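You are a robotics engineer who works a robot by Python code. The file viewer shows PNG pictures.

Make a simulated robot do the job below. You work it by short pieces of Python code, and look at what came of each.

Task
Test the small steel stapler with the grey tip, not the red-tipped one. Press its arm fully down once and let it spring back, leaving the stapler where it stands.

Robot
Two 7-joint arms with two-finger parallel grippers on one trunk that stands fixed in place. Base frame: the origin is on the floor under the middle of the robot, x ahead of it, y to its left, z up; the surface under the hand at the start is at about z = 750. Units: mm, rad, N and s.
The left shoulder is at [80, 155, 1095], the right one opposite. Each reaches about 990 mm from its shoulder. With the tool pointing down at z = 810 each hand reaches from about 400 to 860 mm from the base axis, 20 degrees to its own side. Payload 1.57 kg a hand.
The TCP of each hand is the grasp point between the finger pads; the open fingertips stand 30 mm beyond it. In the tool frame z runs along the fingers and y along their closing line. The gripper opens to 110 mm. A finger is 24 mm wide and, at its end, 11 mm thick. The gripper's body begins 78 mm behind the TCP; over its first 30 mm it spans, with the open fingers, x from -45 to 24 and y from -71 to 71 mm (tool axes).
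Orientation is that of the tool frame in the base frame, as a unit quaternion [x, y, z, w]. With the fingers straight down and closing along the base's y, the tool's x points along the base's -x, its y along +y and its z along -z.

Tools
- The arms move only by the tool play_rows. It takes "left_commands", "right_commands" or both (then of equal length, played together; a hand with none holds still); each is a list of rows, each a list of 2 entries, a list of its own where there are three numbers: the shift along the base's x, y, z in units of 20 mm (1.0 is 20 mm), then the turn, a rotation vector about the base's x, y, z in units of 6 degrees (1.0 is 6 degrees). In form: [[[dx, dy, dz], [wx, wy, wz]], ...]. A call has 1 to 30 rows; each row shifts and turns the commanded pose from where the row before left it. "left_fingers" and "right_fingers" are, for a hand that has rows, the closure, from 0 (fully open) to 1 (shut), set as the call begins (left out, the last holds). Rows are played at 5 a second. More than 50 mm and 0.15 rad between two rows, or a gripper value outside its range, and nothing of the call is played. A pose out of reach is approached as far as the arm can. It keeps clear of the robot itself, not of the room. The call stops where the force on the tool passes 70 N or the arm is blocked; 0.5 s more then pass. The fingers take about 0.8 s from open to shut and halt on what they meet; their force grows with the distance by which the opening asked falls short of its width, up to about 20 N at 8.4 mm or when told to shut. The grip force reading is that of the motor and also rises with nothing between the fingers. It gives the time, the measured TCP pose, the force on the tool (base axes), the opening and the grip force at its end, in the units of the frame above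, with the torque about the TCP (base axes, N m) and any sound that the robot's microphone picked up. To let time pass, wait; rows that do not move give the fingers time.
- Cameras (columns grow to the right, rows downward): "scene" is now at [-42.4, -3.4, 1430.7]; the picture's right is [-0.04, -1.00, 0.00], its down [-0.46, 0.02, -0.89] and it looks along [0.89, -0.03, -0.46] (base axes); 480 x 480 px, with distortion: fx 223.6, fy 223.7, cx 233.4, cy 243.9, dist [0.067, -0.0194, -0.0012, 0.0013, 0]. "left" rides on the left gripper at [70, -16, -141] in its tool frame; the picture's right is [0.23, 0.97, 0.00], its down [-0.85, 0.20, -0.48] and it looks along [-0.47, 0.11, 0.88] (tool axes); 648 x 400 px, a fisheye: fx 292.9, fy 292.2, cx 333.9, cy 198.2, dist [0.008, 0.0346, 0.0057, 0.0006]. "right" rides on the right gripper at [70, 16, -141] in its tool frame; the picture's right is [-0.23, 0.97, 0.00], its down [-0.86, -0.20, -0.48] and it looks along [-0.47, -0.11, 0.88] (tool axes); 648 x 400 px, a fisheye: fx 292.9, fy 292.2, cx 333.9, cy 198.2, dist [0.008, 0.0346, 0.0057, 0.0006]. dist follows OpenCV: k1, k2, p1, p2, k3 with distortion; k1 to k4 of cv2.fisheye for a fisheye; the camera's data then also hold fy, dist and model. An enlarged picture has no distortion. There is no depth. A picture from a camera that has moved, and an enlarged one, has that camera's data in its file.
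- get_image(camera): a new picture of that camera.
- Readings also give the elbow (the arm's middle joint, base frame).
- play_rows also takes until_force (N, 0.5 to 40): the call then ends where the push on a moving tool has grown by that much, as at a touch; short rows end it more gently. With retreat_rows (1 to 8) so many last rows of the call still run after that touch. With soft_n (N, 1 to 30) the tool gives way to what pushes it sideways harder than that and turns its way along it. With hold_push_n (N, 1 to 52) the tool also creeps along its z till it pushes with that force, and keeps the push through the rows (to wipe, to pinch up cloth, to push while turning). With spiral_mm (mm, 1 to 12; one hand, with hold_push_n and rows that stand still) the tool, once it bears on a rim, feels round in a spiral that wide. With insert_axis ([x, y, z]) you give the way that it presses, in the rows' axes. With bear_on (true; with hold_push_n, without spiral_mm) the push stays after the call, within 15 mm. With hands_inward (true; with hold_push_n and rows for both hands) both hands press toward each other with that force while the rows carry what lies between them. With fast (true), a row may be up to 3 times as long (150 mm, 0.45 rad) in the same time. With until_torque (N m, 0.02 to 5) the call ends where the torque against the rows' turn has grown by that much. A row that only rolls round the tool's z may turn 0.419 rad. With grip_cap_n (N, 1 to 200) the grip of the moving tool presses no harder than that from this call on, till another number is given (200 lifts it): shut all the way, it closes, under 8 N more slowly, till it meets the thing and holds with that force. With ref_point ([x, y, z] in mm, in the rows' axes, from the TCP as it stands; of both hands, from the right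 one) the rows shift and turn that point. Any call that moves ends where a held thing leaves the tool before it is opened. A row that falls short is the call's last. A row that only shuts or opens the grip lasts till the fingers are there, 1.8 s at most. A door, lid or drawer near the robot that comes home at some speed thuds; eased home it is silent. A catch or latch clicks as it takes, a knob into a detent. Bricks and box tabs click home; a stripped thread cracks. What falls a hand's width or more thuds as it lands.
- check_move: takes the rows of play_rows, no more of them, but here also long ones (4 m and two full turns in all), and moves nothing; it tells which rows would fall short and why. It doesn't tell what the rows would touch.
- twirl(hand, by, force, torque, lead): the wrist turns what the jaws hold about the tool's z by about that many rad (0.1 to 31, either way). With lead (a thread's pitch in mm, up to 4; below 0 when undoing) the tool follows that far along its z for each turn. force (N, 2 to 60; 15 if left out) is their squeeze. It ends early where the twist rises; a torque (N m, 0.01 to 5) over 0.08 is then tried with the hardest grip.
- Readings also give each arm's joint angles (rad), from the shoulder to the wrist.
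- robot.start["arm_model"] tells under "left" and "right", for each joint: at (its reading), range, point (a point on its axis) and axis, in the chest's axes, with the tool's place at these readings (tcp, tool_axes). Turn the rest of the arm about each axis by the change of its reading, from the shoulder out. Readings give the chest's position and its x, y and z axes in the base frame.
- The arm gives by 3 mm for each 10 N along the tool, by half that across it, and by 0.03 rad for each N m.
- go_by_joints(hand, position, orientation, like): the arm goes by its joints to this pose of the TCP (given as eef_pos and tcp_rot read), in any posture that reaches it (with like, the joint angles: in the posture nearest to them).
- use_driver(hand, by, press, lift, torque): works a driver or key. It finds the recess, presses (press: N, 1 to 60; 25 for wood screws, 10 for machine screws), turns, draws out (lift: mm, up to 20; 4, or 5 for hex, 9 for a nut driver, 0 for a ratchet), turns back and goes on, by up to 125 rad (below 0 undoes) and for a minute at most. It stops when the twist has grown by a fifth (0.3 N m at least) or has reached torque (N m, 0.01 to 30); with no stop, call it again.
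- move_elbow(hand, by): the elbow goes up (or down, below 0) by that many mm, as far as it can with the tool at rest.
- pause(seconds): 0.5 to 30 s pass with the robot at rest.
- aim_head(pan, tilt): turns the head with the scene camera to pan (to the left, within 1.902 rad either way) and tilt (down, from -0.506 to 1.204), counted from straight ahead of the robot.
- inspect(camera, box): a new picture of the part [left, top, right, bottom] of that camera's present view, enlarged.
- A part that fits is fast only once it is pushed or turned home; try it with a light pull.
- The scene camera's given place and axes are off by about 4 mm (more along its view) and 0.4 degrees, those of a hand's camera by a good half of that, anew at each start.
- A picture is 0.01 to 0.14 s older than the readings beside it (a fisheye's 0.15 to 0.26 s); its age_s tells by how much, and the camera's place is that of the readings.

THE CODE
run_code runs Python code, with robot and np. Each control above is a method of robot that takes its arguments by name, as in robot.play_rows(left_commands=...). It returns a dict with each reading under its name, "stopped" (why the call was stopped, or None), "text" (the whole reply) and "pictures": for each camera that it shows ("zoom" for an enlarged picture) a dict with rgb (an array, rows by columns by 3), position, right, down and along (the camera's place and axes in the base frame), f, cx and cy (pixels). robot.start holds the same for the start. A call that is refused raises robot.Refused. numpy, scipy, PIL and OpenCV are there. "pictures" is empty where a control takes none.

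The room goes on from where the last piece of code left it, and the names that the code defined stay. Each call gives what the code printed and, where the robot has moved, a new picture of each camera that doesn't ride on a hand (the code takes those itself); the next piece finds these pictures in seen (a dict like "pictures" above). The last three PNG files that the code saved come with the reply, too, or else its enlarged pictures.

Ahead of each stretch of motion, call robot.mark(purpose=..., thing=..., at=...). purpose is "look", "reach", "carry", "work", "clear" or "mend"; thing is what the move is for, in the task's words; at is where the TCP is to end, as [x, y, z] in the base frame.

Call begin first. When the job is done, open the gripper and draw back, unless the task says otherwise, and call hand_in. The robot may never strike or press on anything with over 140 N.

Request:
begin()

```text
The code runs in /workdir/runs/start0.
t: 0.0
left_eef_pos: [640.6, 336.1, 1030.9]
left_tcp_rot: [-0.001, 1.0, 0.0, -0.001]
left_wrist_force: [-0.6, -0.1, -0.3]
left_wrist_torque: [-0.02, -0.01, 0.02]
left_finger_gap: 110.1
left_gripper_force: 0.1
left_joint angles: [0.255, 0.56, -0.01, 1.424, -0.164, 1.119, -0.195]
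left_elbow: [312.6, 263.1, 1394.1]
right_eef_pos: [622.7, -315.5, 1070.5]
right_tcp_rot: [0.001, 1.0, 0.0, 0.001]
right_wrist_force: [-0.5, -0.2, 0.1]
right_wrist_torque: [-0.03, 0.03, -0.03]
right_finger_gap: 110.0
right_gripper_force: 0.0
right_joint angles: [0.211, 0.475, -0.021, 1.461, -0.157, 1.171, -0.171]
right_elbow: [289.4, -253.1, 1416.4]
chest position: [84.4, -0.4, 1094.8]
chest axes: [[1.0, -0.0002, -0.0036], [0.0002, 1.0, -0.0001], [0.0036, 0.0001, 1.0]]
head pan, tilt: [-0.038, 0.473]
at 0 s; pictures: scene
```

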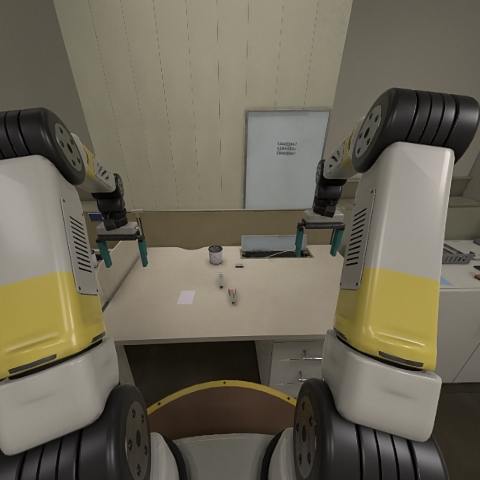

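```python
from PIL import Image
print(robot.start.keys())
r=robot.inspect(camera="scene", box=[190,240,270,320])
z=r['pictures']['zoom']
print({k:v for k,v in z.items() if k!='rgb'}, z['rgb'].shape)
Image.fromarray(z['rgb']).save('z0.png')
z0=z
for c in ['left','right']:
    r=robot.get_image(camera=c)
    p=r['pictures'][c]
    print({k:v for k,v in p.items() if k!='rgb'})
    Image.fromarray(p['rgb']).save(c+'0.png')
    globals()[c+'0']=p
print(robot.start['arm_model'])
```

```text
dict_keys(['stopped', 'text', 't', 'left_eef_pos', 'left_tcp_rot', 'left_wrist_force', 'left_wrist_torque', 'left_finger_gap', 'left_gripper_force', 'left_joint angles', 'left_elbow', 'right_eef_pos', 'right_tcp_rot', 'right_wrist_force', 'right_wrist_torque', 'right_finger_gap', 'right_gripper_force', 'right_joint angles', 'right_elbow', 'chest position', 'chest axes', 'head pan, tilt', 'pictures', 'arm_model'])
{'position': array([ -42.4,   -3.4, 1430.7]), 'right': array([-3.790e-02, -9.993e-01,  2.000e-04]), 'down': array([-0.4591,  0.0172, -0.8882]), 'along': array([ 0.8876, -0.0337, -0.4594]), 'f': 1343.8, 'cx': 260.5, 'cy': 24.5, 'age_s': 0.078} (480, 480, 3)
{'position': array([ 570.7,  318.4, 1172.3]), 'right': array([-2.259e-01,  9.741e-01, -9.000e-04]), 'down': array([0.8558, 0.1988, 0.4776]), 'along': array([ 0.4655,  0.1071, -0.8786]), 'f': 292.9, 'cx': 333.9, 'cy': 198.2, 'fy': 292.2, 'dist': array([0.008 , 0.0346, 0.0057, 0.0006]), 'model': 'fisheye', 'age_s': 0.22}
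{'position': array([ 553. , -297.6, 1210.7]), 'right': array([2.279e-01, 9.737e-01, 2.000e-04]), 'down': array([ 0.8551, -0.2003,  0.4782]), 'along': array([ 0.4657, -0.1089, -0.8783]), 'f': 292.9, 'cx': 333.9, 'cy': 198.2, 'fy': 292.2, 'dist': array([0.008 , 0.0346, 0.0057, 0.0006]), 'model': 'fisheye', 'age_s': 0.191}
{'left': {'at': [0.25552, 0.56025, -0.01117, 1.42401, -0.16441, 1.11823, -0.19618], 'range': [[-2.25147, 2.25147], [-1.46608, 2.05949], [-2.56563, 2.56563], [0.03491, 2.56563], [-2.86234, 2.86234], [-2.00713, 2.00713], [-3.00197, 3.00197]], 'point': [[-3.4, 131.0, -147.7], [-3.9, 154.9, 0.4], [56.2, 186.4, 96.5], [228.1, 265.2, 299.3], [341.4, 294.1, 285.5], [550.7, 335.5, 183.3], [551.1, 335.5, 113.3]], 'axis': [[-0.0035, 0.1593, 0.9872], [-0.2522, 0.9552, -0.155], [-0.5112, -0.2675, -0.8168], [-0.2614, 0.9537, -0.1488], [-0.8847, -0.1751, 0.4319], [-0.1947, 0.9809, -0.0012], [-0.0061, 0.0, 1.0]], 'slides': [False, False, False, False, False, False, False], 'tcp': [552.2, 335.5, -59.7], 'tool_axes': [[-1.0, 0.0002, -0.0061], [0.0002, 1.0, 0.0], [0.0061, 0.0, -1.0]]}, 'right': {'at': [0.21049, 0.47473, -0.02164, 1.46136, -0.15778, 1.17059, -0.17034], 'range': [[-2.25147, 2.25147], [-1.46608, 2.05949], [-2.56563, 2.56563], [0.03491, 2.56563], [-2.86234, 2.86234], [-2.00713, 2.00713], [-3.00197, 3.00197]], 'point': [[-3.4, -131.2, -147.7], [-3.9, -155.1, 0.4], [48.3, -182.8, 102.1], [203.6, -252.7, 320.9], [318.2, -278.6, 313.3], [533.5, -315.6, 222.6], [533.9, -315.6, 152.6]], 'axis': [[0.0035, 0.1594, -0.9872], [0.2083, 0.9654, 0.1566], [0.4439, -0.236, 0.8644], [0.2271, 0.9628, 0.1462], [0.9101, -0.1564, -0.3837], [0.1699, 0.9855, 0.0012], [0.0065, 0.0001, -1.0]], 'slides': [False, False, False, False, False, False, False], 'tcp': [535.1, -315.6, -20.4],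 'tool_axes': [[-1.0, 0.0004, -0.0065], [0.0004, 1.0, 0.0001], [0.0065, 0.0001, -1.0]]}}
at 0 s; pictures: z0.png, left0.png, right0.png
```

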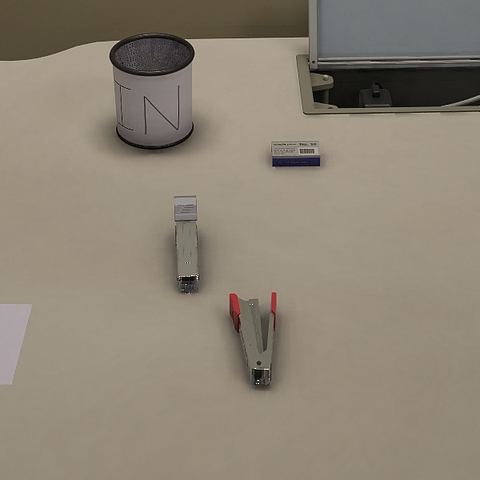

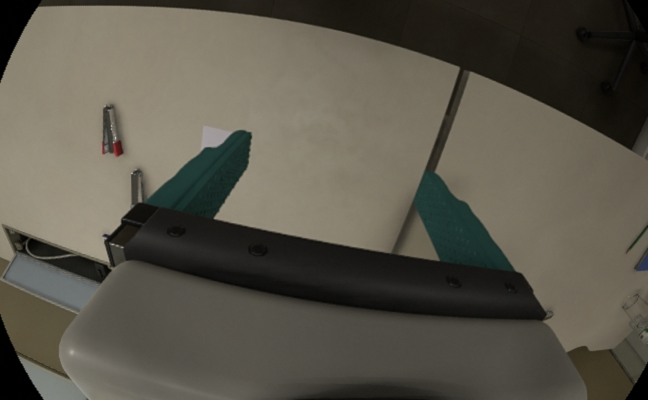

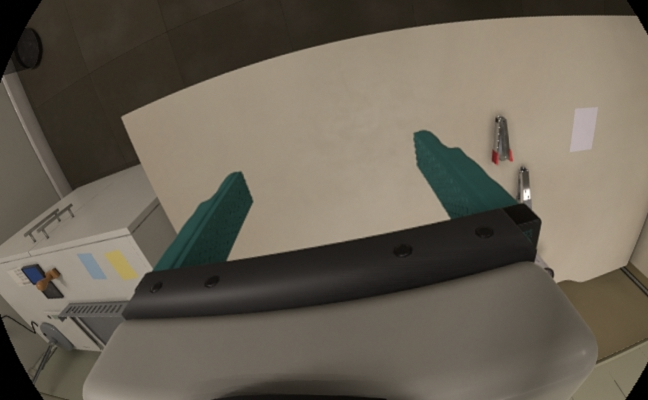

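```python
def zoom(cam,box,name):
    r=robot.inspect(camera=cam, box=box)
    z=r['pictures']['zoom']
    print({k:v for k,v in z.items() if k!='rgb'}, z['rgb'].shape)
    Image.fromarray(z['rgb']).resize((z['rgb'].shape[1]*2,z['rgb'].shape[0]*2),Image.BICUBIC).save(name+'.png')
    return z
z1=zoom('scene',[206,266,236,296],'z1')
zl=zoom('left',[88,100,188,220],'zl')
zr=zoom('right',[470,100,570,220],'zr')
```

```text
{'position': array([ -42.4,   -3.4, 1430.7]), 'right': array([-3.790e-02, -9.993e-01,  2.000e-04]), 'down': array([-0.4591,  0.0172, -0.8882]), 'along': array([ 0.8876, -0.0337, -0.4594]), 'f': 3577.7, 'cx': 438.5, 'cy': -351.9, 'age_s': 0.078} (480, 480, 3)
{'position': array([ 570.7,  318.4, 1172.3]), 'right': array([-2.259e-01,  9.741e-01, -9.000e-04]), 'down': array([0.8558, 0.1988, 0.4776]), 'along': array([ 0.4655,  0.1071, -0.8786]), 'f': 1123.5, 'cx': 1257.2, 'cy': 521.9, 'age_s': 0.22} (648, 648, 3)
{'position': array([ 553. , -297.6, 1210.7]), 'right': array([2.279e-01, 9.737e-01, 2.000e-04]), 'down': array([ 0.8551, -0.2003,  0.4782]), 'along': array([ 0.4657, -0.1089, -0.8783]), 'f': 1173.5, 'cx': -587.3, 'cy': 526.2, 'age_s': 0.191} (648, 648, 3)
at 0 s; pictures: z1.png, zl.png, zr.png
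```

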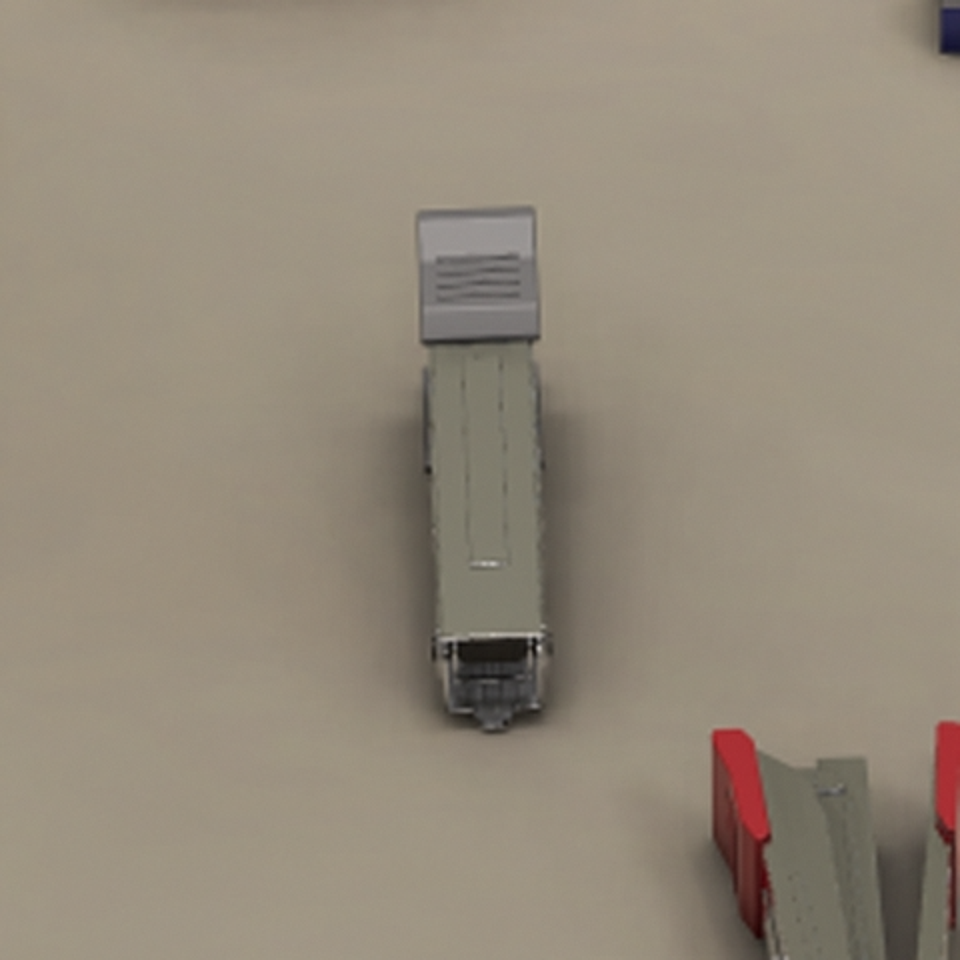

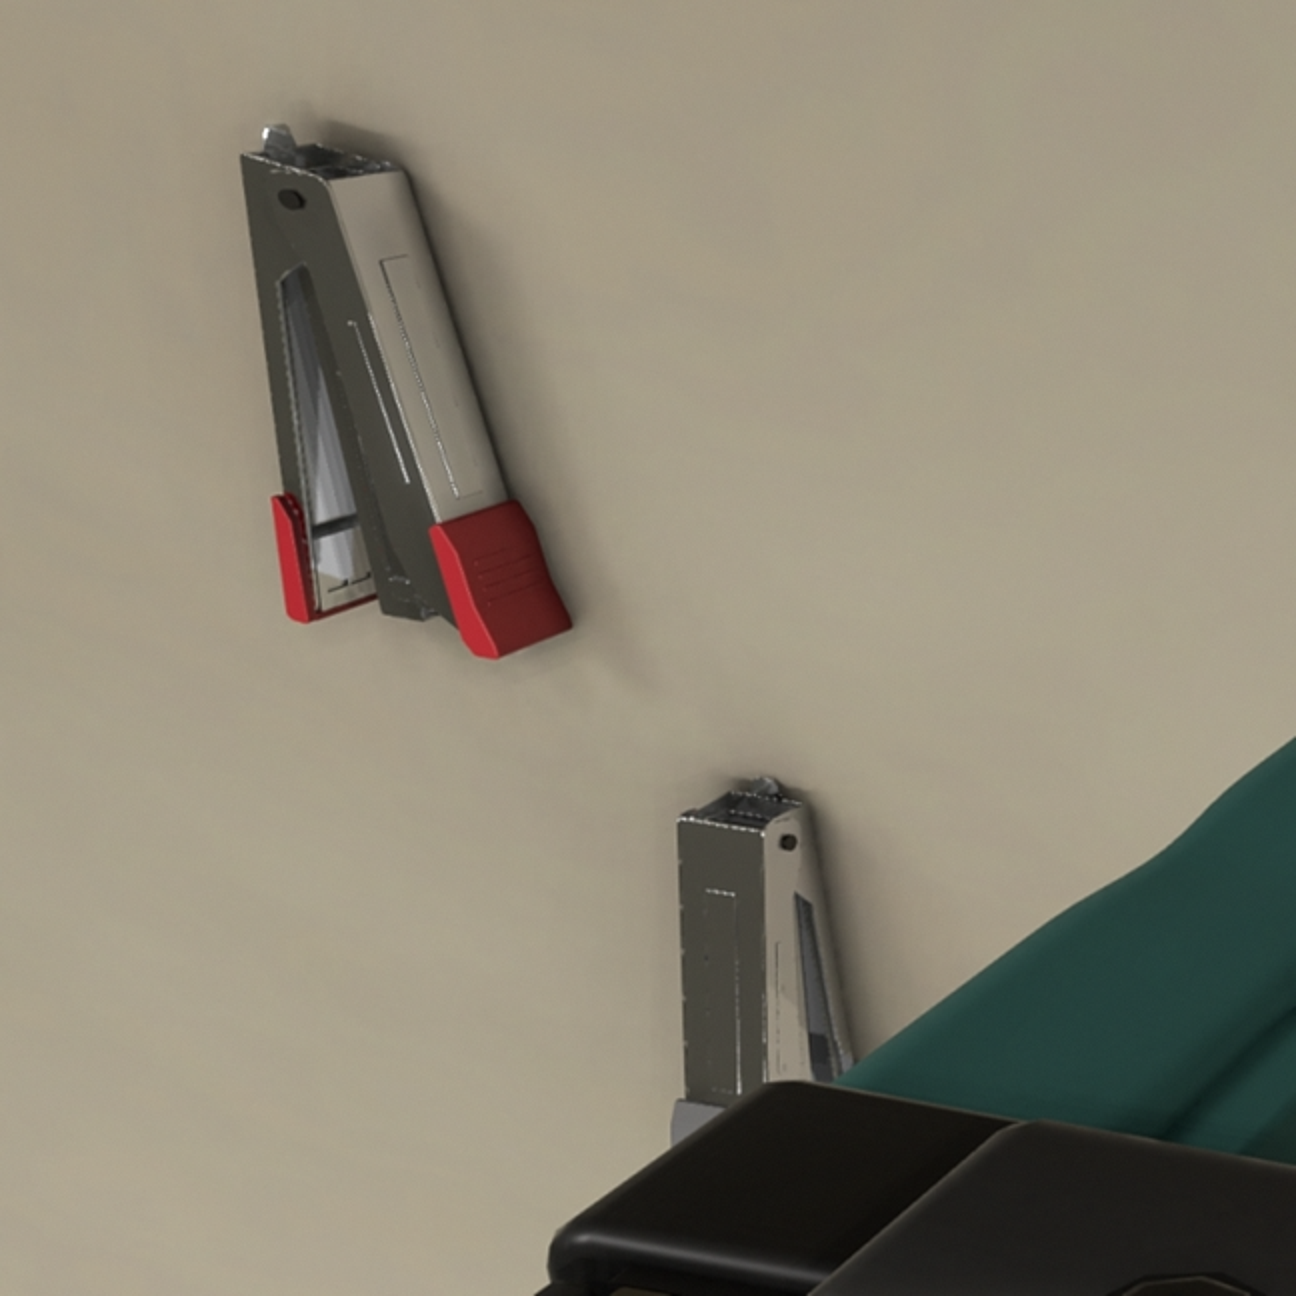

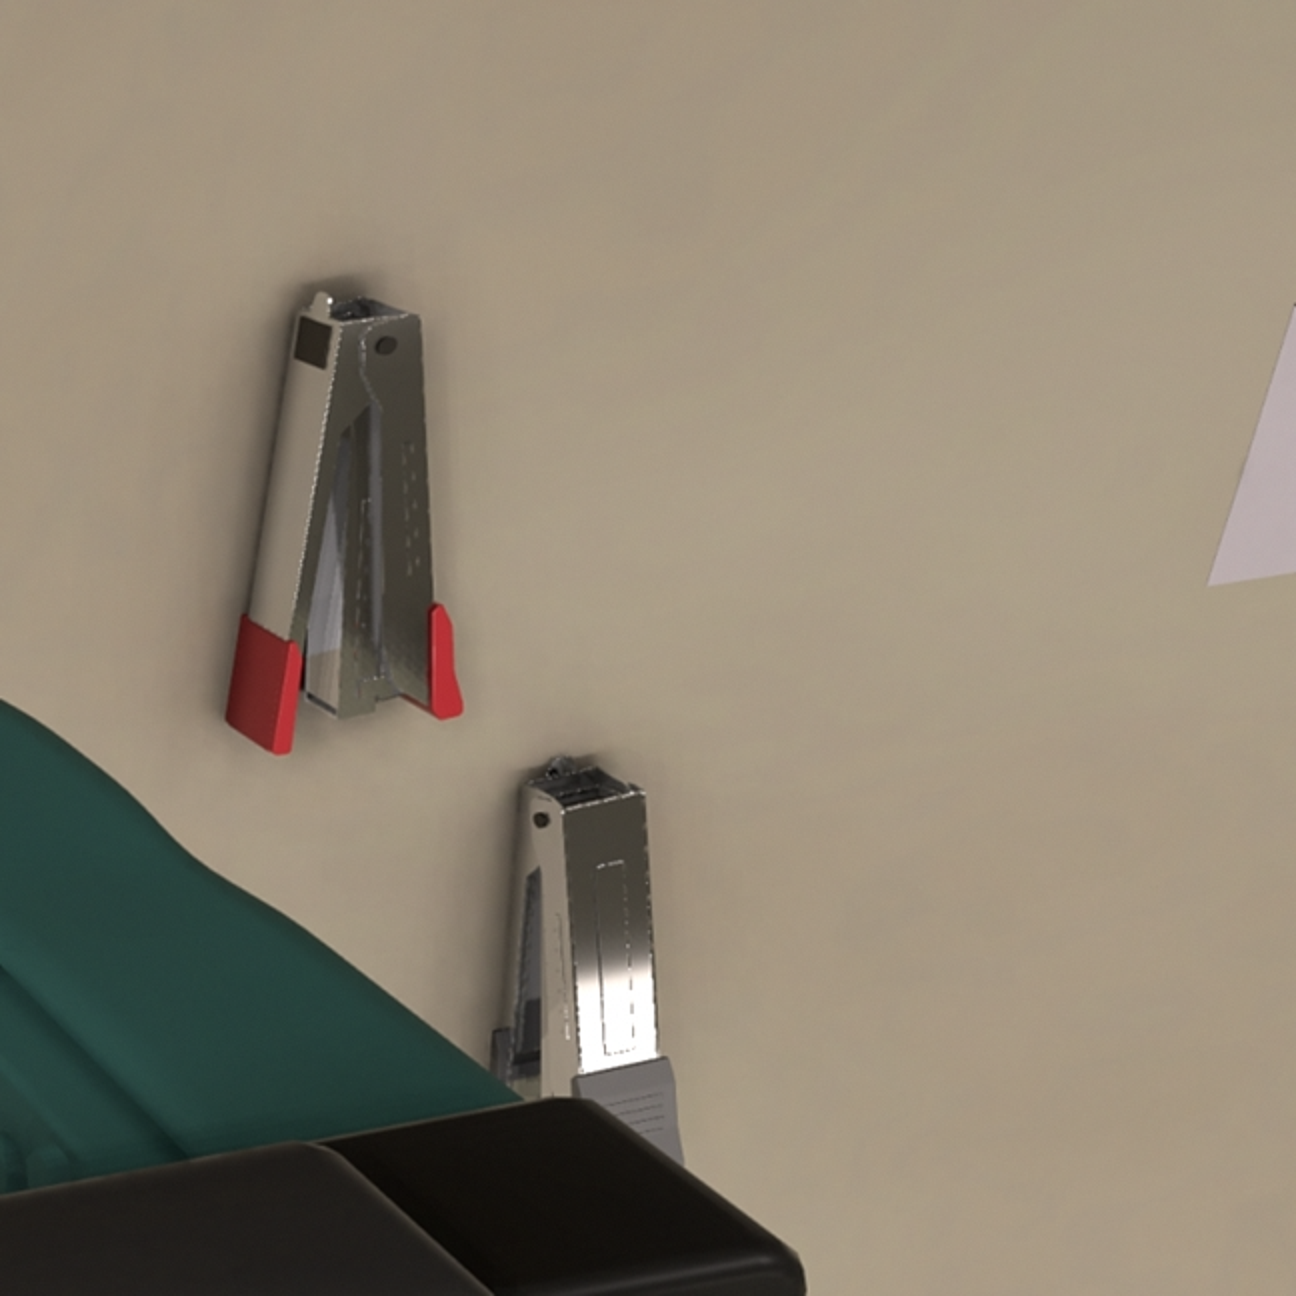

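```python
def ray(p,u,v,s=2):
    u=(u+0.5)/s-0.5; v=(v+0.5)/s-0.5
    d=p['right']*(u-p['cx'])/p['f']+p['down']*(v-p['cy'])/p['f']+p['along']
    return np.array(p['position']), d/np.linalg.norm(d)
def tri(*rays):
    A=np.zeros((3,3));b=np.zeros(3)
    for o,d in rays:
        M=np.eye(3)-np.outer(d,d);A+=M;b+=M@o
    x=np.linalg.solve(A,b)
    return x.round(1),[round(float(np.linalg.norm(np.cross(x-o,d))),1) for o,d in rays]
def onz(r,z):
    o,d=r; return (o+d*(z-o[2])/d[2]).round(1)
print('rear top +y',tri(ray(z1,440,636),ray(zl,765,833),ray(zr,645,793)), tri(ray(zl,765,833),ray(zr,645,793)))
print('rear top -y',tri(ray(z1,545,634),ray(zl,679,819),ray(zr,562,810)), tri(ray(zl,679,819),ray(zr,562,810)))
print('tip rear -y',tri(ray(z1,540,338),ray(zl,677,1100),ray(zr,575,1076)),tri(ray(zl,677,1100),ray(zr,575,1076)))
print('tip rear +y',tri(ray(z1,422,341),ray(zr,668,1058)))
print('remover',tri(ray(z1,493,730),ray(zl,768,778),ray(zr,560,757)),tri(ray(zl,768,778),ray(zr,560,757)))
print('emboss rear',tri(ray(z1,485,565),ray(zl,721,892),ray(zr,611,864)),tri(ray(zl,721,892),ray(zr,611,864)))
print('emboss front',tri(ray(z1,481,357),ray(zr,620,1052)))
# red
print('red pin',tri(ray(zl,291,199),ray(zr,386,345)))
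print('red tip top',tri(ray(zl,497,657),ray(zr,462,712)))
print('red tip top rear',tri(ray(zl,440,525),ray(zr,441,604)))
print('red base tip',tri(ray(zl,291,620),ray(zr,277,753)))
print('red base rear',tri(ray(zl,273,497),ray(zr,290,643)))
print('red rear top',tri(ray(zl,329,181),ray(zr,420,316)))
print('red rear bottom',tri(ray(zl,242,154),ray(zr,338,322)))
for z in [785,790,795,800]:
    print(z,[onz(ray(z1,*uv),z) for uv in [(418,213),(535,208),(478,257),(480,303),(481,340)]])
```

```text
rear top +y (array([816.7,  25.5, 763.8]), [4.0, 3.2, 2.0]) (array([816.9,  22.9, 764.7]), [1.3, 1.3])
rear top -y (array([817.1,   9.7, 763.6]), [4.2, 3.5, 2.2]) (array([817.3,   6.9, 764.6]), [1.6, 1.6])
tip rear -y (array([873.8,  10.3, 777.1]), [4.4, 3.7, 2.2]) (array([874.1,   7.6, 778.2]), [1.8, 1.8])
tip rear +y (array([878.8,  32.4, 770.2]), [1.1, 1.1])
remover (array([812.5,  17.6, 749.4]), [4.4, 3.5, 2.2]) (array([812.7,  14.7, 750.4]), [1.4, 1.4])
emboss rear (array([829.5,  18.4, 767.4]), [4.5, 3.6, 2.2]) (array([829.8,  15.5, 768.5]), [1.4, 1.4])
emboss front (array([875.8,  23.1, 769. ]), [1.1, 1.1])
red pin (array([710. , -37.9, 767.6]), [1.2, 1.2])
red tip top (array([787.9, -17.9, 769. ]), [1.4, 1.4])
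red tip top rear (array([763.9, -23.8, 768.4]), [1.4, 1.4])
red base tip (array([788.5, -53.4, 769.3]), [1.6, 1.6])
red base rear (array([765.2, -52. , 768.6]), [1.3, 1.3])
red rear top (array([706. , -31.8, 766.7]), [0.9, 0.9])
red rear bottom (array([704.4, -45.8, 765.8]), [1.4, 1.4])
785 [array([894.1,  33.4, 785. ]), array([894.7,  15. , 785. ]), array([881.7,  23.8, 785. ]), array([869.4,  23.4, 785. ]), array([859.7,  23.1, 785. ])]
790 [array([886.8,  33.1, 790. ]), array([887.5,  14.9, 790. ]), array([874.6,  23.6, 790. ]), array([862.4,  23.2, 790. ]), array([852.7,  22.9, 790. ])]
795 [array([879.6,  32.8, 795. ]), array([880.2,  14.7, 795. ]), array([867.4,  23.4, 795. ]), array([855.3,  23. , 795. ]), array([845.7,  22.7, 795. ])]
800 [array([872.3,  32.6, 800. ]), array([873. ,  14.6, 800. ]), array([860.2,  23.2, 800. ]), array([848.2,  22.8, 800. ]), array([838.7,  22.5, 800. ])]
at 0 s; pictures: none, as the robot has not moved
```

```python
zf=zoom('scene',[92,222,156,286],'zf')
zr2=zoom('right',[475,108,535,178],'zr2')
zf2=zoom('left',[160,110,280,230],'zf2')
from scipy.spatial.transform import Rotation as R
for th in [20,25,30,35]:
    t=np.radians(th)
    zt=np.array([np.sin(t),0,-np.cos(t)])
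    tcp=np.array([888,17,765])-30*zt
    d=(tcp-np.array(robot.start['left_eef_pos']))/20
    r=robot.check_move(left_commands=[[d.tolist(),[0,-th/6,0]]])
    print(th,tcp,r['text'])
```

```text
{'position': array([ -42.4,   -3.4, 1430.7]), 'right': array([-3.790e-02, -9.993e-01,  2.000e-04]), 'down': array([-0.4591,  0.0172, -0.8882]), 'along': array([ 0.8876, -0.0337, -0.4594]), 'f': 1691.4, 'cx': 1054.4, 'cy': 163.9, 'age_s': 0.078} (480, 480, 3)
{'position': array([ 553. , -297.6, 1210.7]), 'right': array([2.279e-01, 9.737e-01, 2.000e-04]), 'down': array([ 0.8551, -0.2003,  0.4782]), 'along': array([ 0.4657, -0.1089, -0.8783]), 'f': 2069.1, 'cx': -1078.9, 'cy': 789.2, 'age_s': 0.191} (648, 648, 3)
{'position': array([ 570.7,  318.4, 1172.3]), 'right': array([-2.259e-01,  9.741e-01, -9.000e-04]), 'down': array([0.8558, 0.1988, 0.4776]), 'along': array([ 0.4655,  0.1071, -0.8786]), 'f': 1285.8, 'cx': 887.9, 'cy': 470.6, 'age_s': 0.22} (648, 648, 3)
20 [877.7393957   17.         793.19077862] every row is in reach
25 [875.32145215  17.         792.18923361] every row is in reach
30 [873.          17.         790.98076211] every row is in reach
35 [870.79270691  17.         789.57456133] every row is in reach
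at 0 s; pictures: scene, zf.png, zr2.png, zf2.png
```

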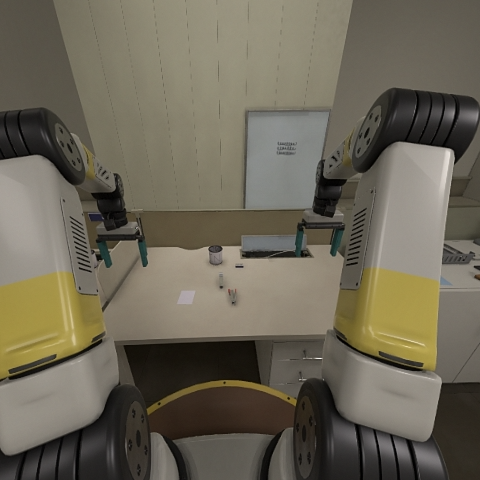

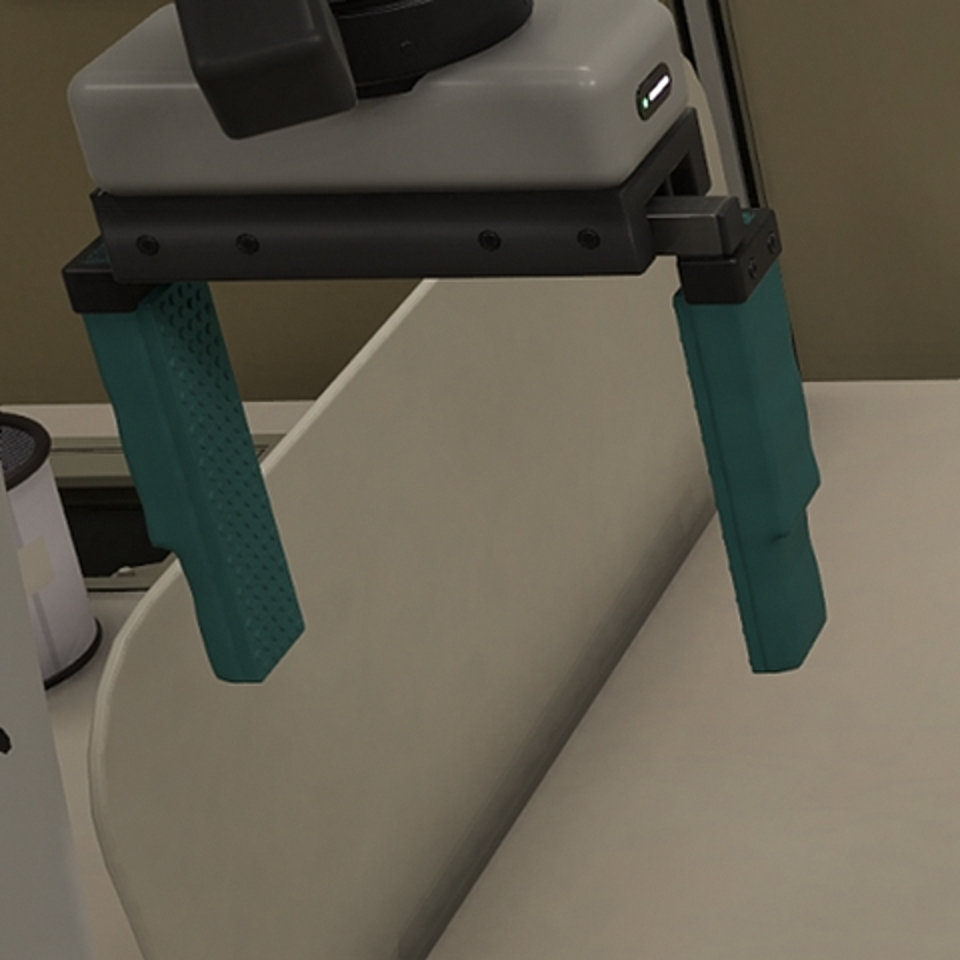

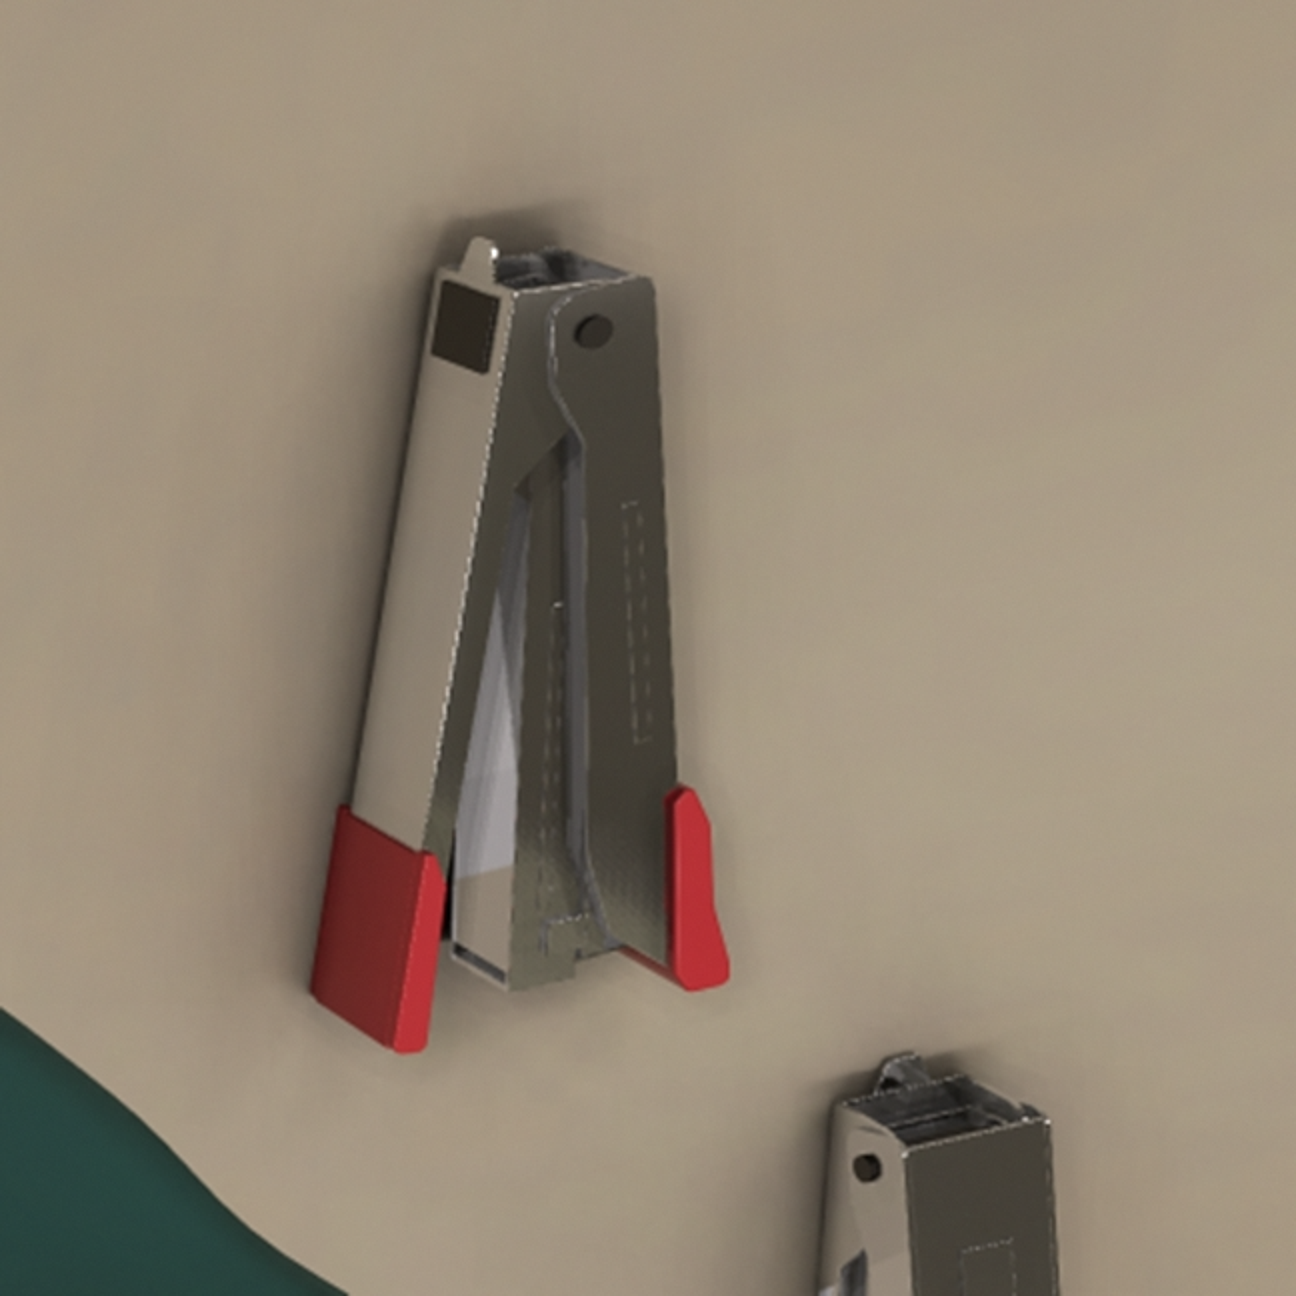

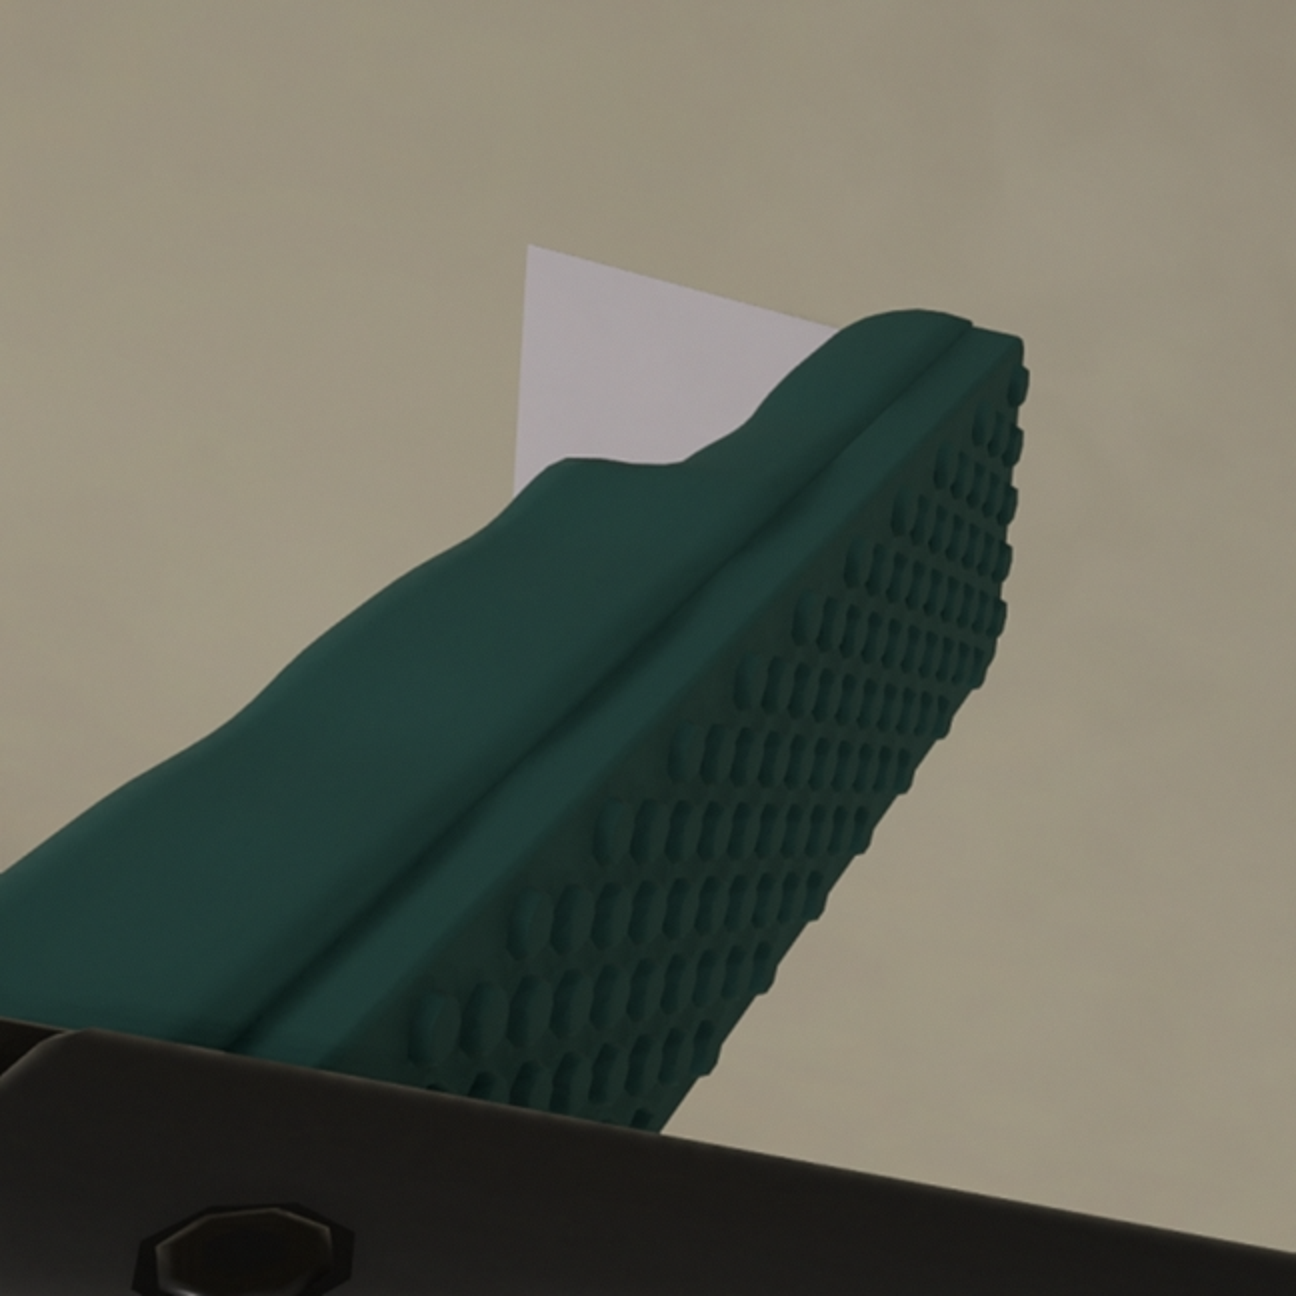

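```python
for n,uv in dict(pin=(594,331),baserear=(515,292),basetipbot=(397,1050),basetiptop=(426,1048),magbot=(511,990),magtop=(575,978),padtip=(729,975),paddip=(714,905),padrear=(709,825),padrear0=(688,787)).items():
    print(n,onz(ray(zr2,*uv),768.5))
th=np.radians(25)
Rt=R.from_rotvec([0,-th,0])*R.from_quat([0,1,0,0])
print(Rt.as_matrix().round(3))
p0=np.array(robot.start['left_eef_pos']); R0=R.from_quat(robot.start['left_tcp_rot'])
goal=np.array([879,16,850.])
rv=(Rt*R0.inv()).as_rotvec()
N=15
s=np.linspace(0,1,N+1); s=s*s*(3-2*s)
c=np.array([goal[0]-25,goal[1]+30,950.])  # bezier control: arrive from above
P=np.array([(1-t)**2*p0+2*t*(1-t)*c+t*t*goal for t in s])
rows=[[((P[i+1]-P[i])/20).tolist(),(rv*(s[i+1]-s[i])/np.radians(6)).tolist()] for i in range(N)]
print(np.linalg.norm(np.diff(P,axis=0),axis=1).round(1))
print(robot.check_move(left_commands=rows)['text'])
```

```text
pin [708.4 -38.6 768.5]
baserear [702.4 -46.9 768.5]
basetipbot [787.  -53.9 768.5]
basetiptop [787.5 -50.7 768.5]
magbot [782.4 -41.8 768.5]
magtop [782.6 -34.8 768.5]
padtip [786.2 -18.  768.5]
paddip [777.1 -20.4 768.5]
padrear [767.3 -21.8 768.5]
padrear0 [762.2 -24.5 768.5]
[[-0.906  0.     0.423]
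 [ 0.     1.     0.   ]
 [-0.423  0.    -0.906]]
[ 9.4 25.8 38.3 46.6 50.7 51.2 48.6 43.8 37.6 30.9 24.3 18.3 13.   7.9
  2.8]
every row is in reach
at 0 s; pictures: scene
```

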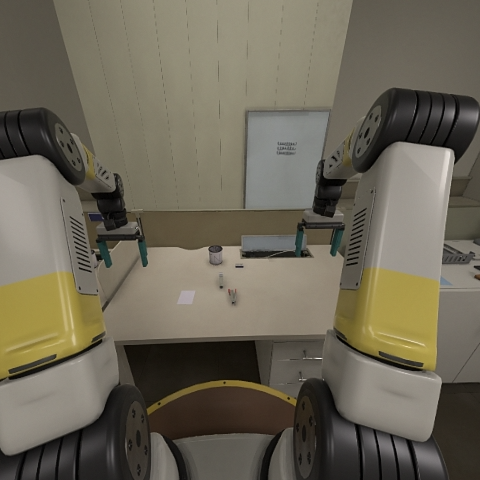

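```python
N=17
s=np.linspace(0,1,N+1); s=s*s*(3-2*s)
P=np.array([(1-t)**2*p0+2*t*(1-t)*c+t*t*goal for t in s])
rows=[[((P[i+1]-P[i])/20).tolist(),(rv*(s[i+1]-s[i])/np.radians(6)).tolist()] for i in range(N)]
robot.mark(purpose="reach",thing="small steel stapler with the grey tip",at=goal.tolist())
r=robot.play_rows(left_commands=rows,left_fingers=1.0)
print(r['text'])
hov=r
p=robot.get_image(camera='left')['pictures']['left']; left1=p
Image.fromarray(p['rgb']).save('left1.png')
z2=zoom('scene',[196,250,246,300],'z2')
zl1=zoom('left',[250,30,430,210],'zl1')
```

```text
t: 4.6
left_eef_pos: [876.6, 14.7, 851.7]
left_tcp_rot: [0.0, 0.976, 0.003, 0.217]
left_wrist_force: [0.2, 0.0, 0.4]
left_wrist_torque: [0.03, 0.01, -0.05]
left_finger_gap: 0.0
left_gripper_force: 15.8
left_joint angles: [-0.229, 1.225, -0.091, 0.867, -0.25, 0.66, 0.346]
left_elbow: [452.7, 89.6, 1203.2]
right_eef_pos: [621.6, -316.9, 1070.5]
right_tcp_rot: [0.001, 1.0, 0.0, 0.0]
right_wrist_force: [0.1, 0.2, 0.2]
right_wrist_torque: [0.01, 0.0, -0.02]
right_finger_gap: 110.0
right_gripper_force: 0.0
right_joint angles: [0.211, 0.473, -0.021, 1.461, -0.157, 1.173, -0.171]
right_elbow: [289.0, -252.8, 1414.2]
left joints allow a turn about the tool's z of: [3.665, -3.142]
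chest position: [84.6, -1.3, 1094.8]
chest axes: [[1.0, 0.0, -0.0041], [0.0, 1.0, 0.0008], [0.0041, -0.0008, 1.0]]
head pan, tilt: [-0.038, 0.473]
{'position': array([ -41.7,   -4.6, 1430.7]), 'right': array([-3.770e-02, -9.993e-01, -6.000e-04]), 'down': array([-0.4595,  0.0179, -0.888 ]), 'along': array([ 0.8874, -0.0332, -0.4599]), 'f': 2148.9, 'cx': 359.2, 'cy': -58.2, 'age_s': 0.086} (480, 480, 3)
{'position': array([752.4,  -2.7, 948.7]), 'right': array([-0.2058,  0.9742, -0.0925]), 'down': array([0.5713, 0.1964, 0.7969]), 'along': array([ 0.7946,  0.1112, -0.5969]), 'f': 911.7, 'cx': 300.4, 'cy': 609.4, 'age_s': 0.228} (648, 648, 3)
at 5 s; pictures: scene, left1.png, z2.png, zl1.png
```

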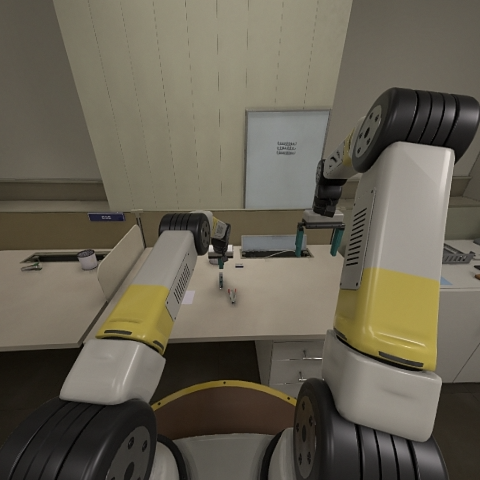

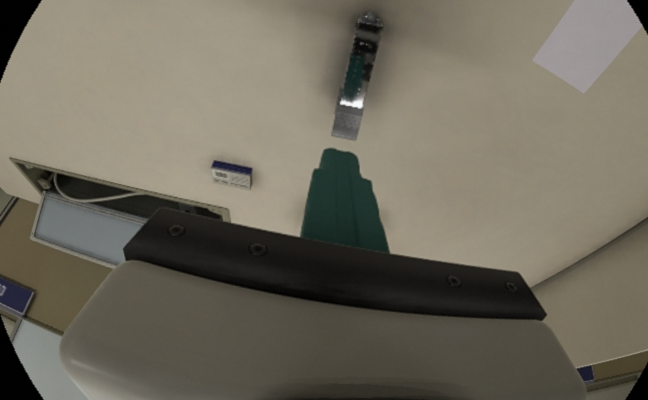

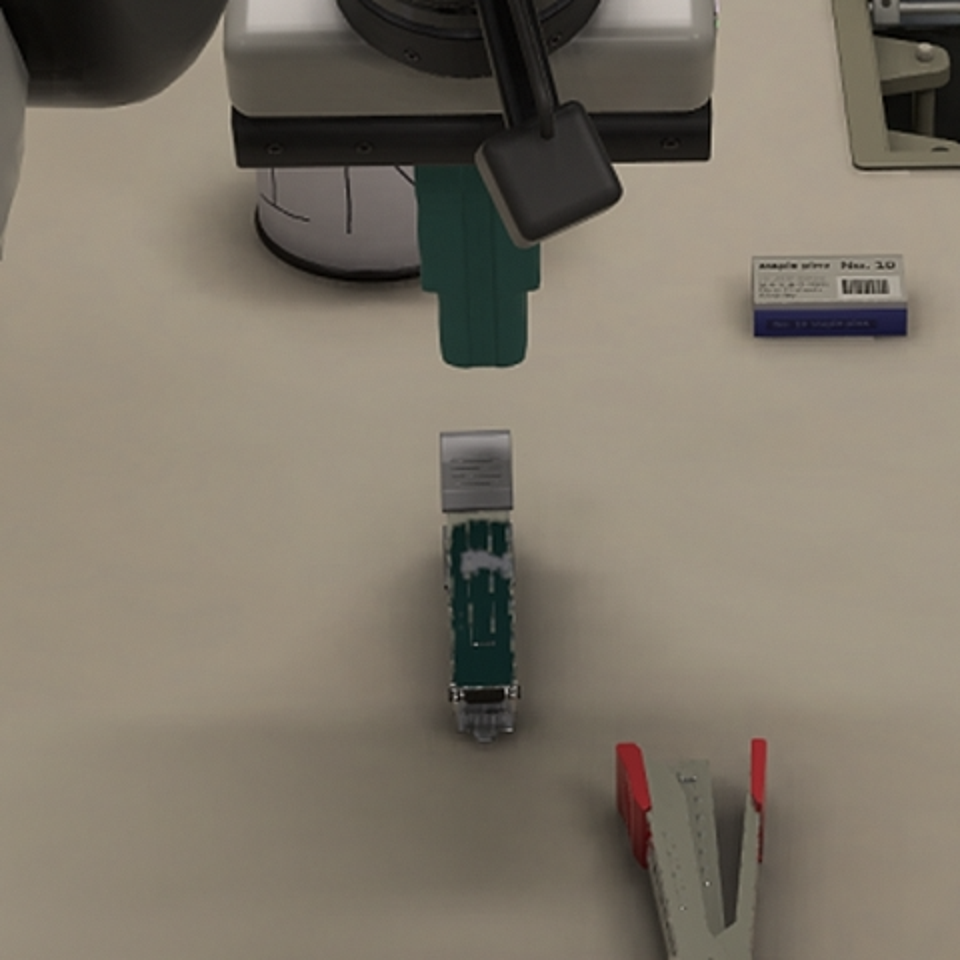

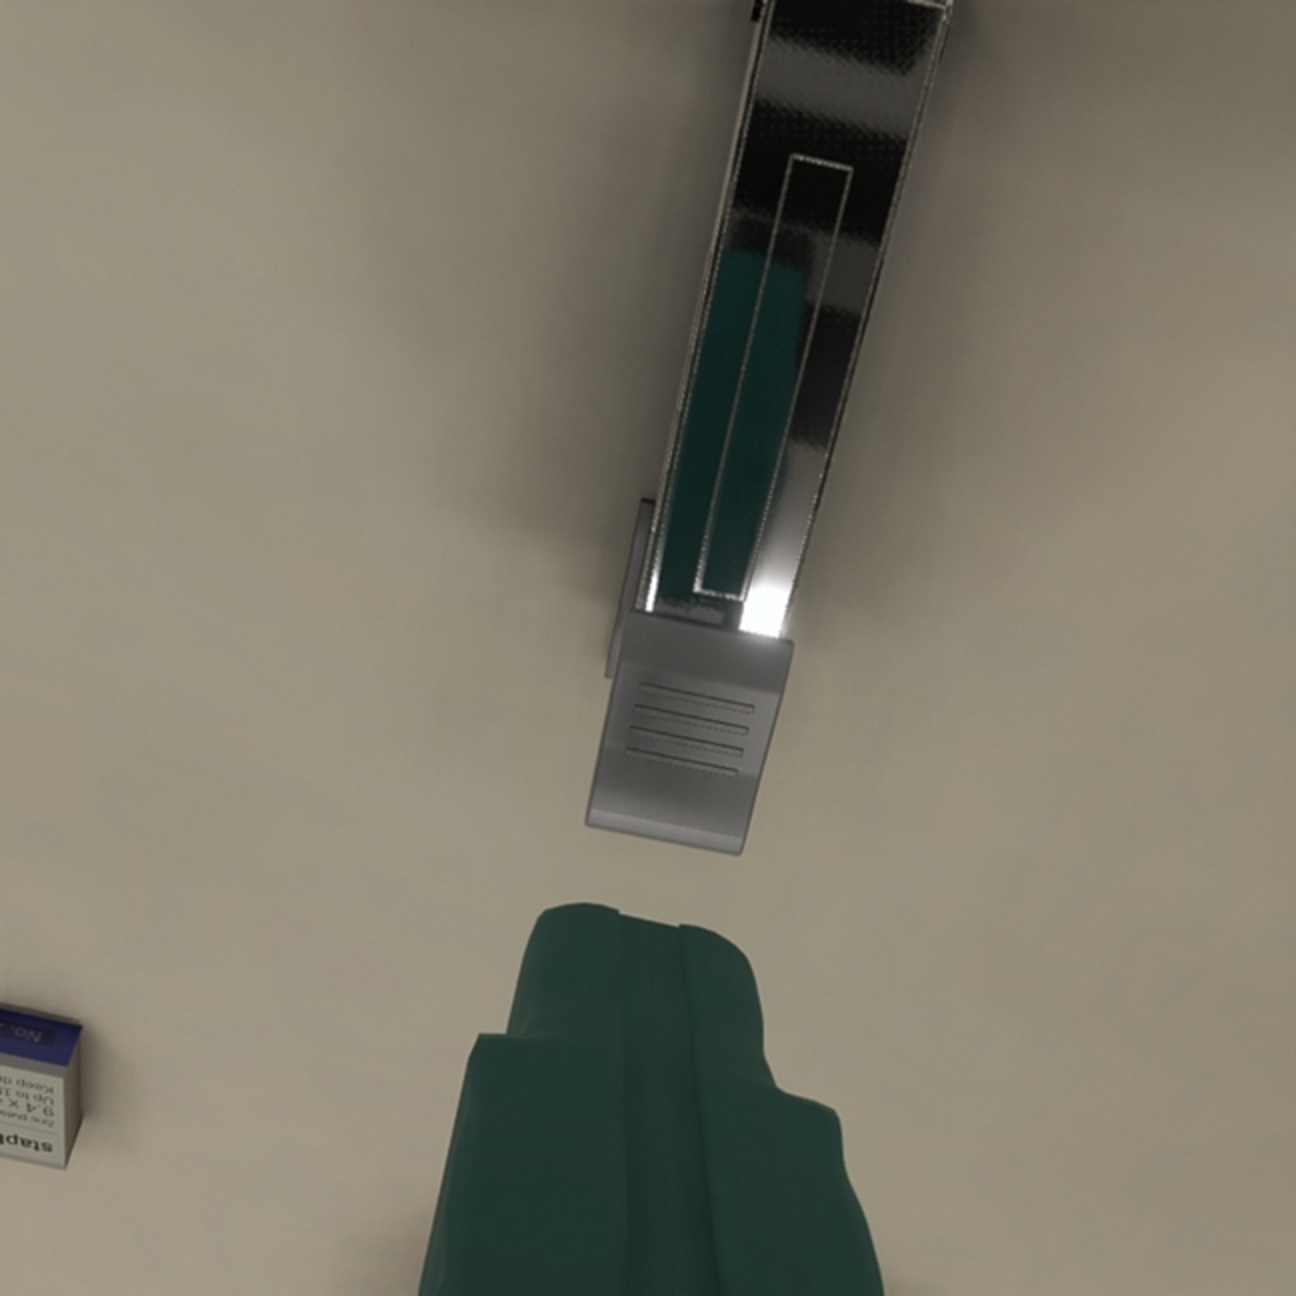

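```python
zr3=zoom('right',[490,155,560,225],'zr3')
tcp=np.array(hov['left_eef_pos']);Rh=R.from_quat(hov['left_tcp_rot'])
edge=tcp+Rh.apply([12,0,30]);print('edge',edge)
def proj(p,X,s=2):
    d=np.array(X)-p['position']; zc=d@p['along']
    return np.array([(p['cx']+p['f']*(d@p['right'])/zc+.5)*s-.5,(p['cy']+p['f']*(d@p['down'])/zc+.5)*s-.5]).round(1)
print('edge in left',proj(zl1,edge),'seen 649,920; scene',proj(z2,edge),'seen 484,366')
print('edge left',onz(ray(zl1,649,920),edge[2]),'scene',onz(ray(z2,484,366),edge[2]))
print('tri edge',tri(ray(zl1,649,920),ray(z2,484,366)))
print('pad rear mid',tri(ray(zl1,712,626),ray(zr,621,1067)),tri(ray(zl1,712,626),ray(z2,478,510)))
print('pad rear -y',tri(ray(zl1,632,611),ray(zr,575,1076)),tri(ray(zl1,632,611),ray(zl,677,1100)))
print('emboss rear',tri(ray(zl1,822,162),ray(zr,611,864)),tri(ray(zl1,822,162),ray(zl,721,892)),tri(ray(zl1,822,162),ray(z2,483,644)))
print('pad front',tri(ray(zl1,664,840),ray(z2,476,431)))
for z in [780,783,786]:
    print(z,'ribs',onz(ray(zl1,690,729),z),'front',onz(ray(zl1,664,840),z),'| scene',onz(ray(z2,476,472),z),onz(ray(z2,476,431),z))
```

```text
{'position': array([ 553.8, -299.8, 1210.8]), 'right': array([ 2.264e-01,  9.740e-01, -6.000e-04]), 'down': array([ 0.8571, -0.199 ,  0.4751]), 'along': array([ 0.4626, -0.1081, -0.88  ]), 'f': 1753.8, 'cx': -1028.2, 'cy': 385.3, 'age_s': 0.199} (648, 648, 3)
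edge [878.44216855  14.89136639 819.44213594]
edge in left [633.4 939.1] seen 649,920; scene [508.1 355.6] seen 484,366
edge left [875.5  15.8 819.4] scene [873.9  21.  819.4]
tri edge (array([883.8,  19.1, 811.8]), [2.3, 2.3])
pad rear mid (array([874.2,  18.9, 773.9]), [0.7, 0.7]) (array([873.6,  21.3, 774.5]), [2.5, 2.5])
pad rear -y (array([874.6,   9.9, 773.6]), [0.5, 0.5]) (array([871.6,   9.6, 780.7]), [2.1, 2.1])
emboss rear (array([828.3,  16.6, 766.2]), [1.1, 1.1]) (array([827.4,  17. , 771.1]), [2.1, 2.1]) (array([827.2,  19.5, 767. ]), [2.6, 2.6])
pad front (array([899.7,  22.2, 781. ]), [2.2, 2.2])
780 ribs [882.9  19.2 780. ] front [899.7  20.2 780. ] | scene [883.6  24.2 780. ] [902.3  24.4 780. ]
783 ribs [880.6  18.8 783. ] front [897.1  19.8 783. ] | scene [879.3  24.1 783. ] [897.9  24.3 783. ]
786 ribs [878.3  18.4 786. ] front [894.5  19.4 786. ] | scene [875.1  23.9 786. ] [893.6  24.2 786. ]
at 5 s; pictures: zr3.png
```

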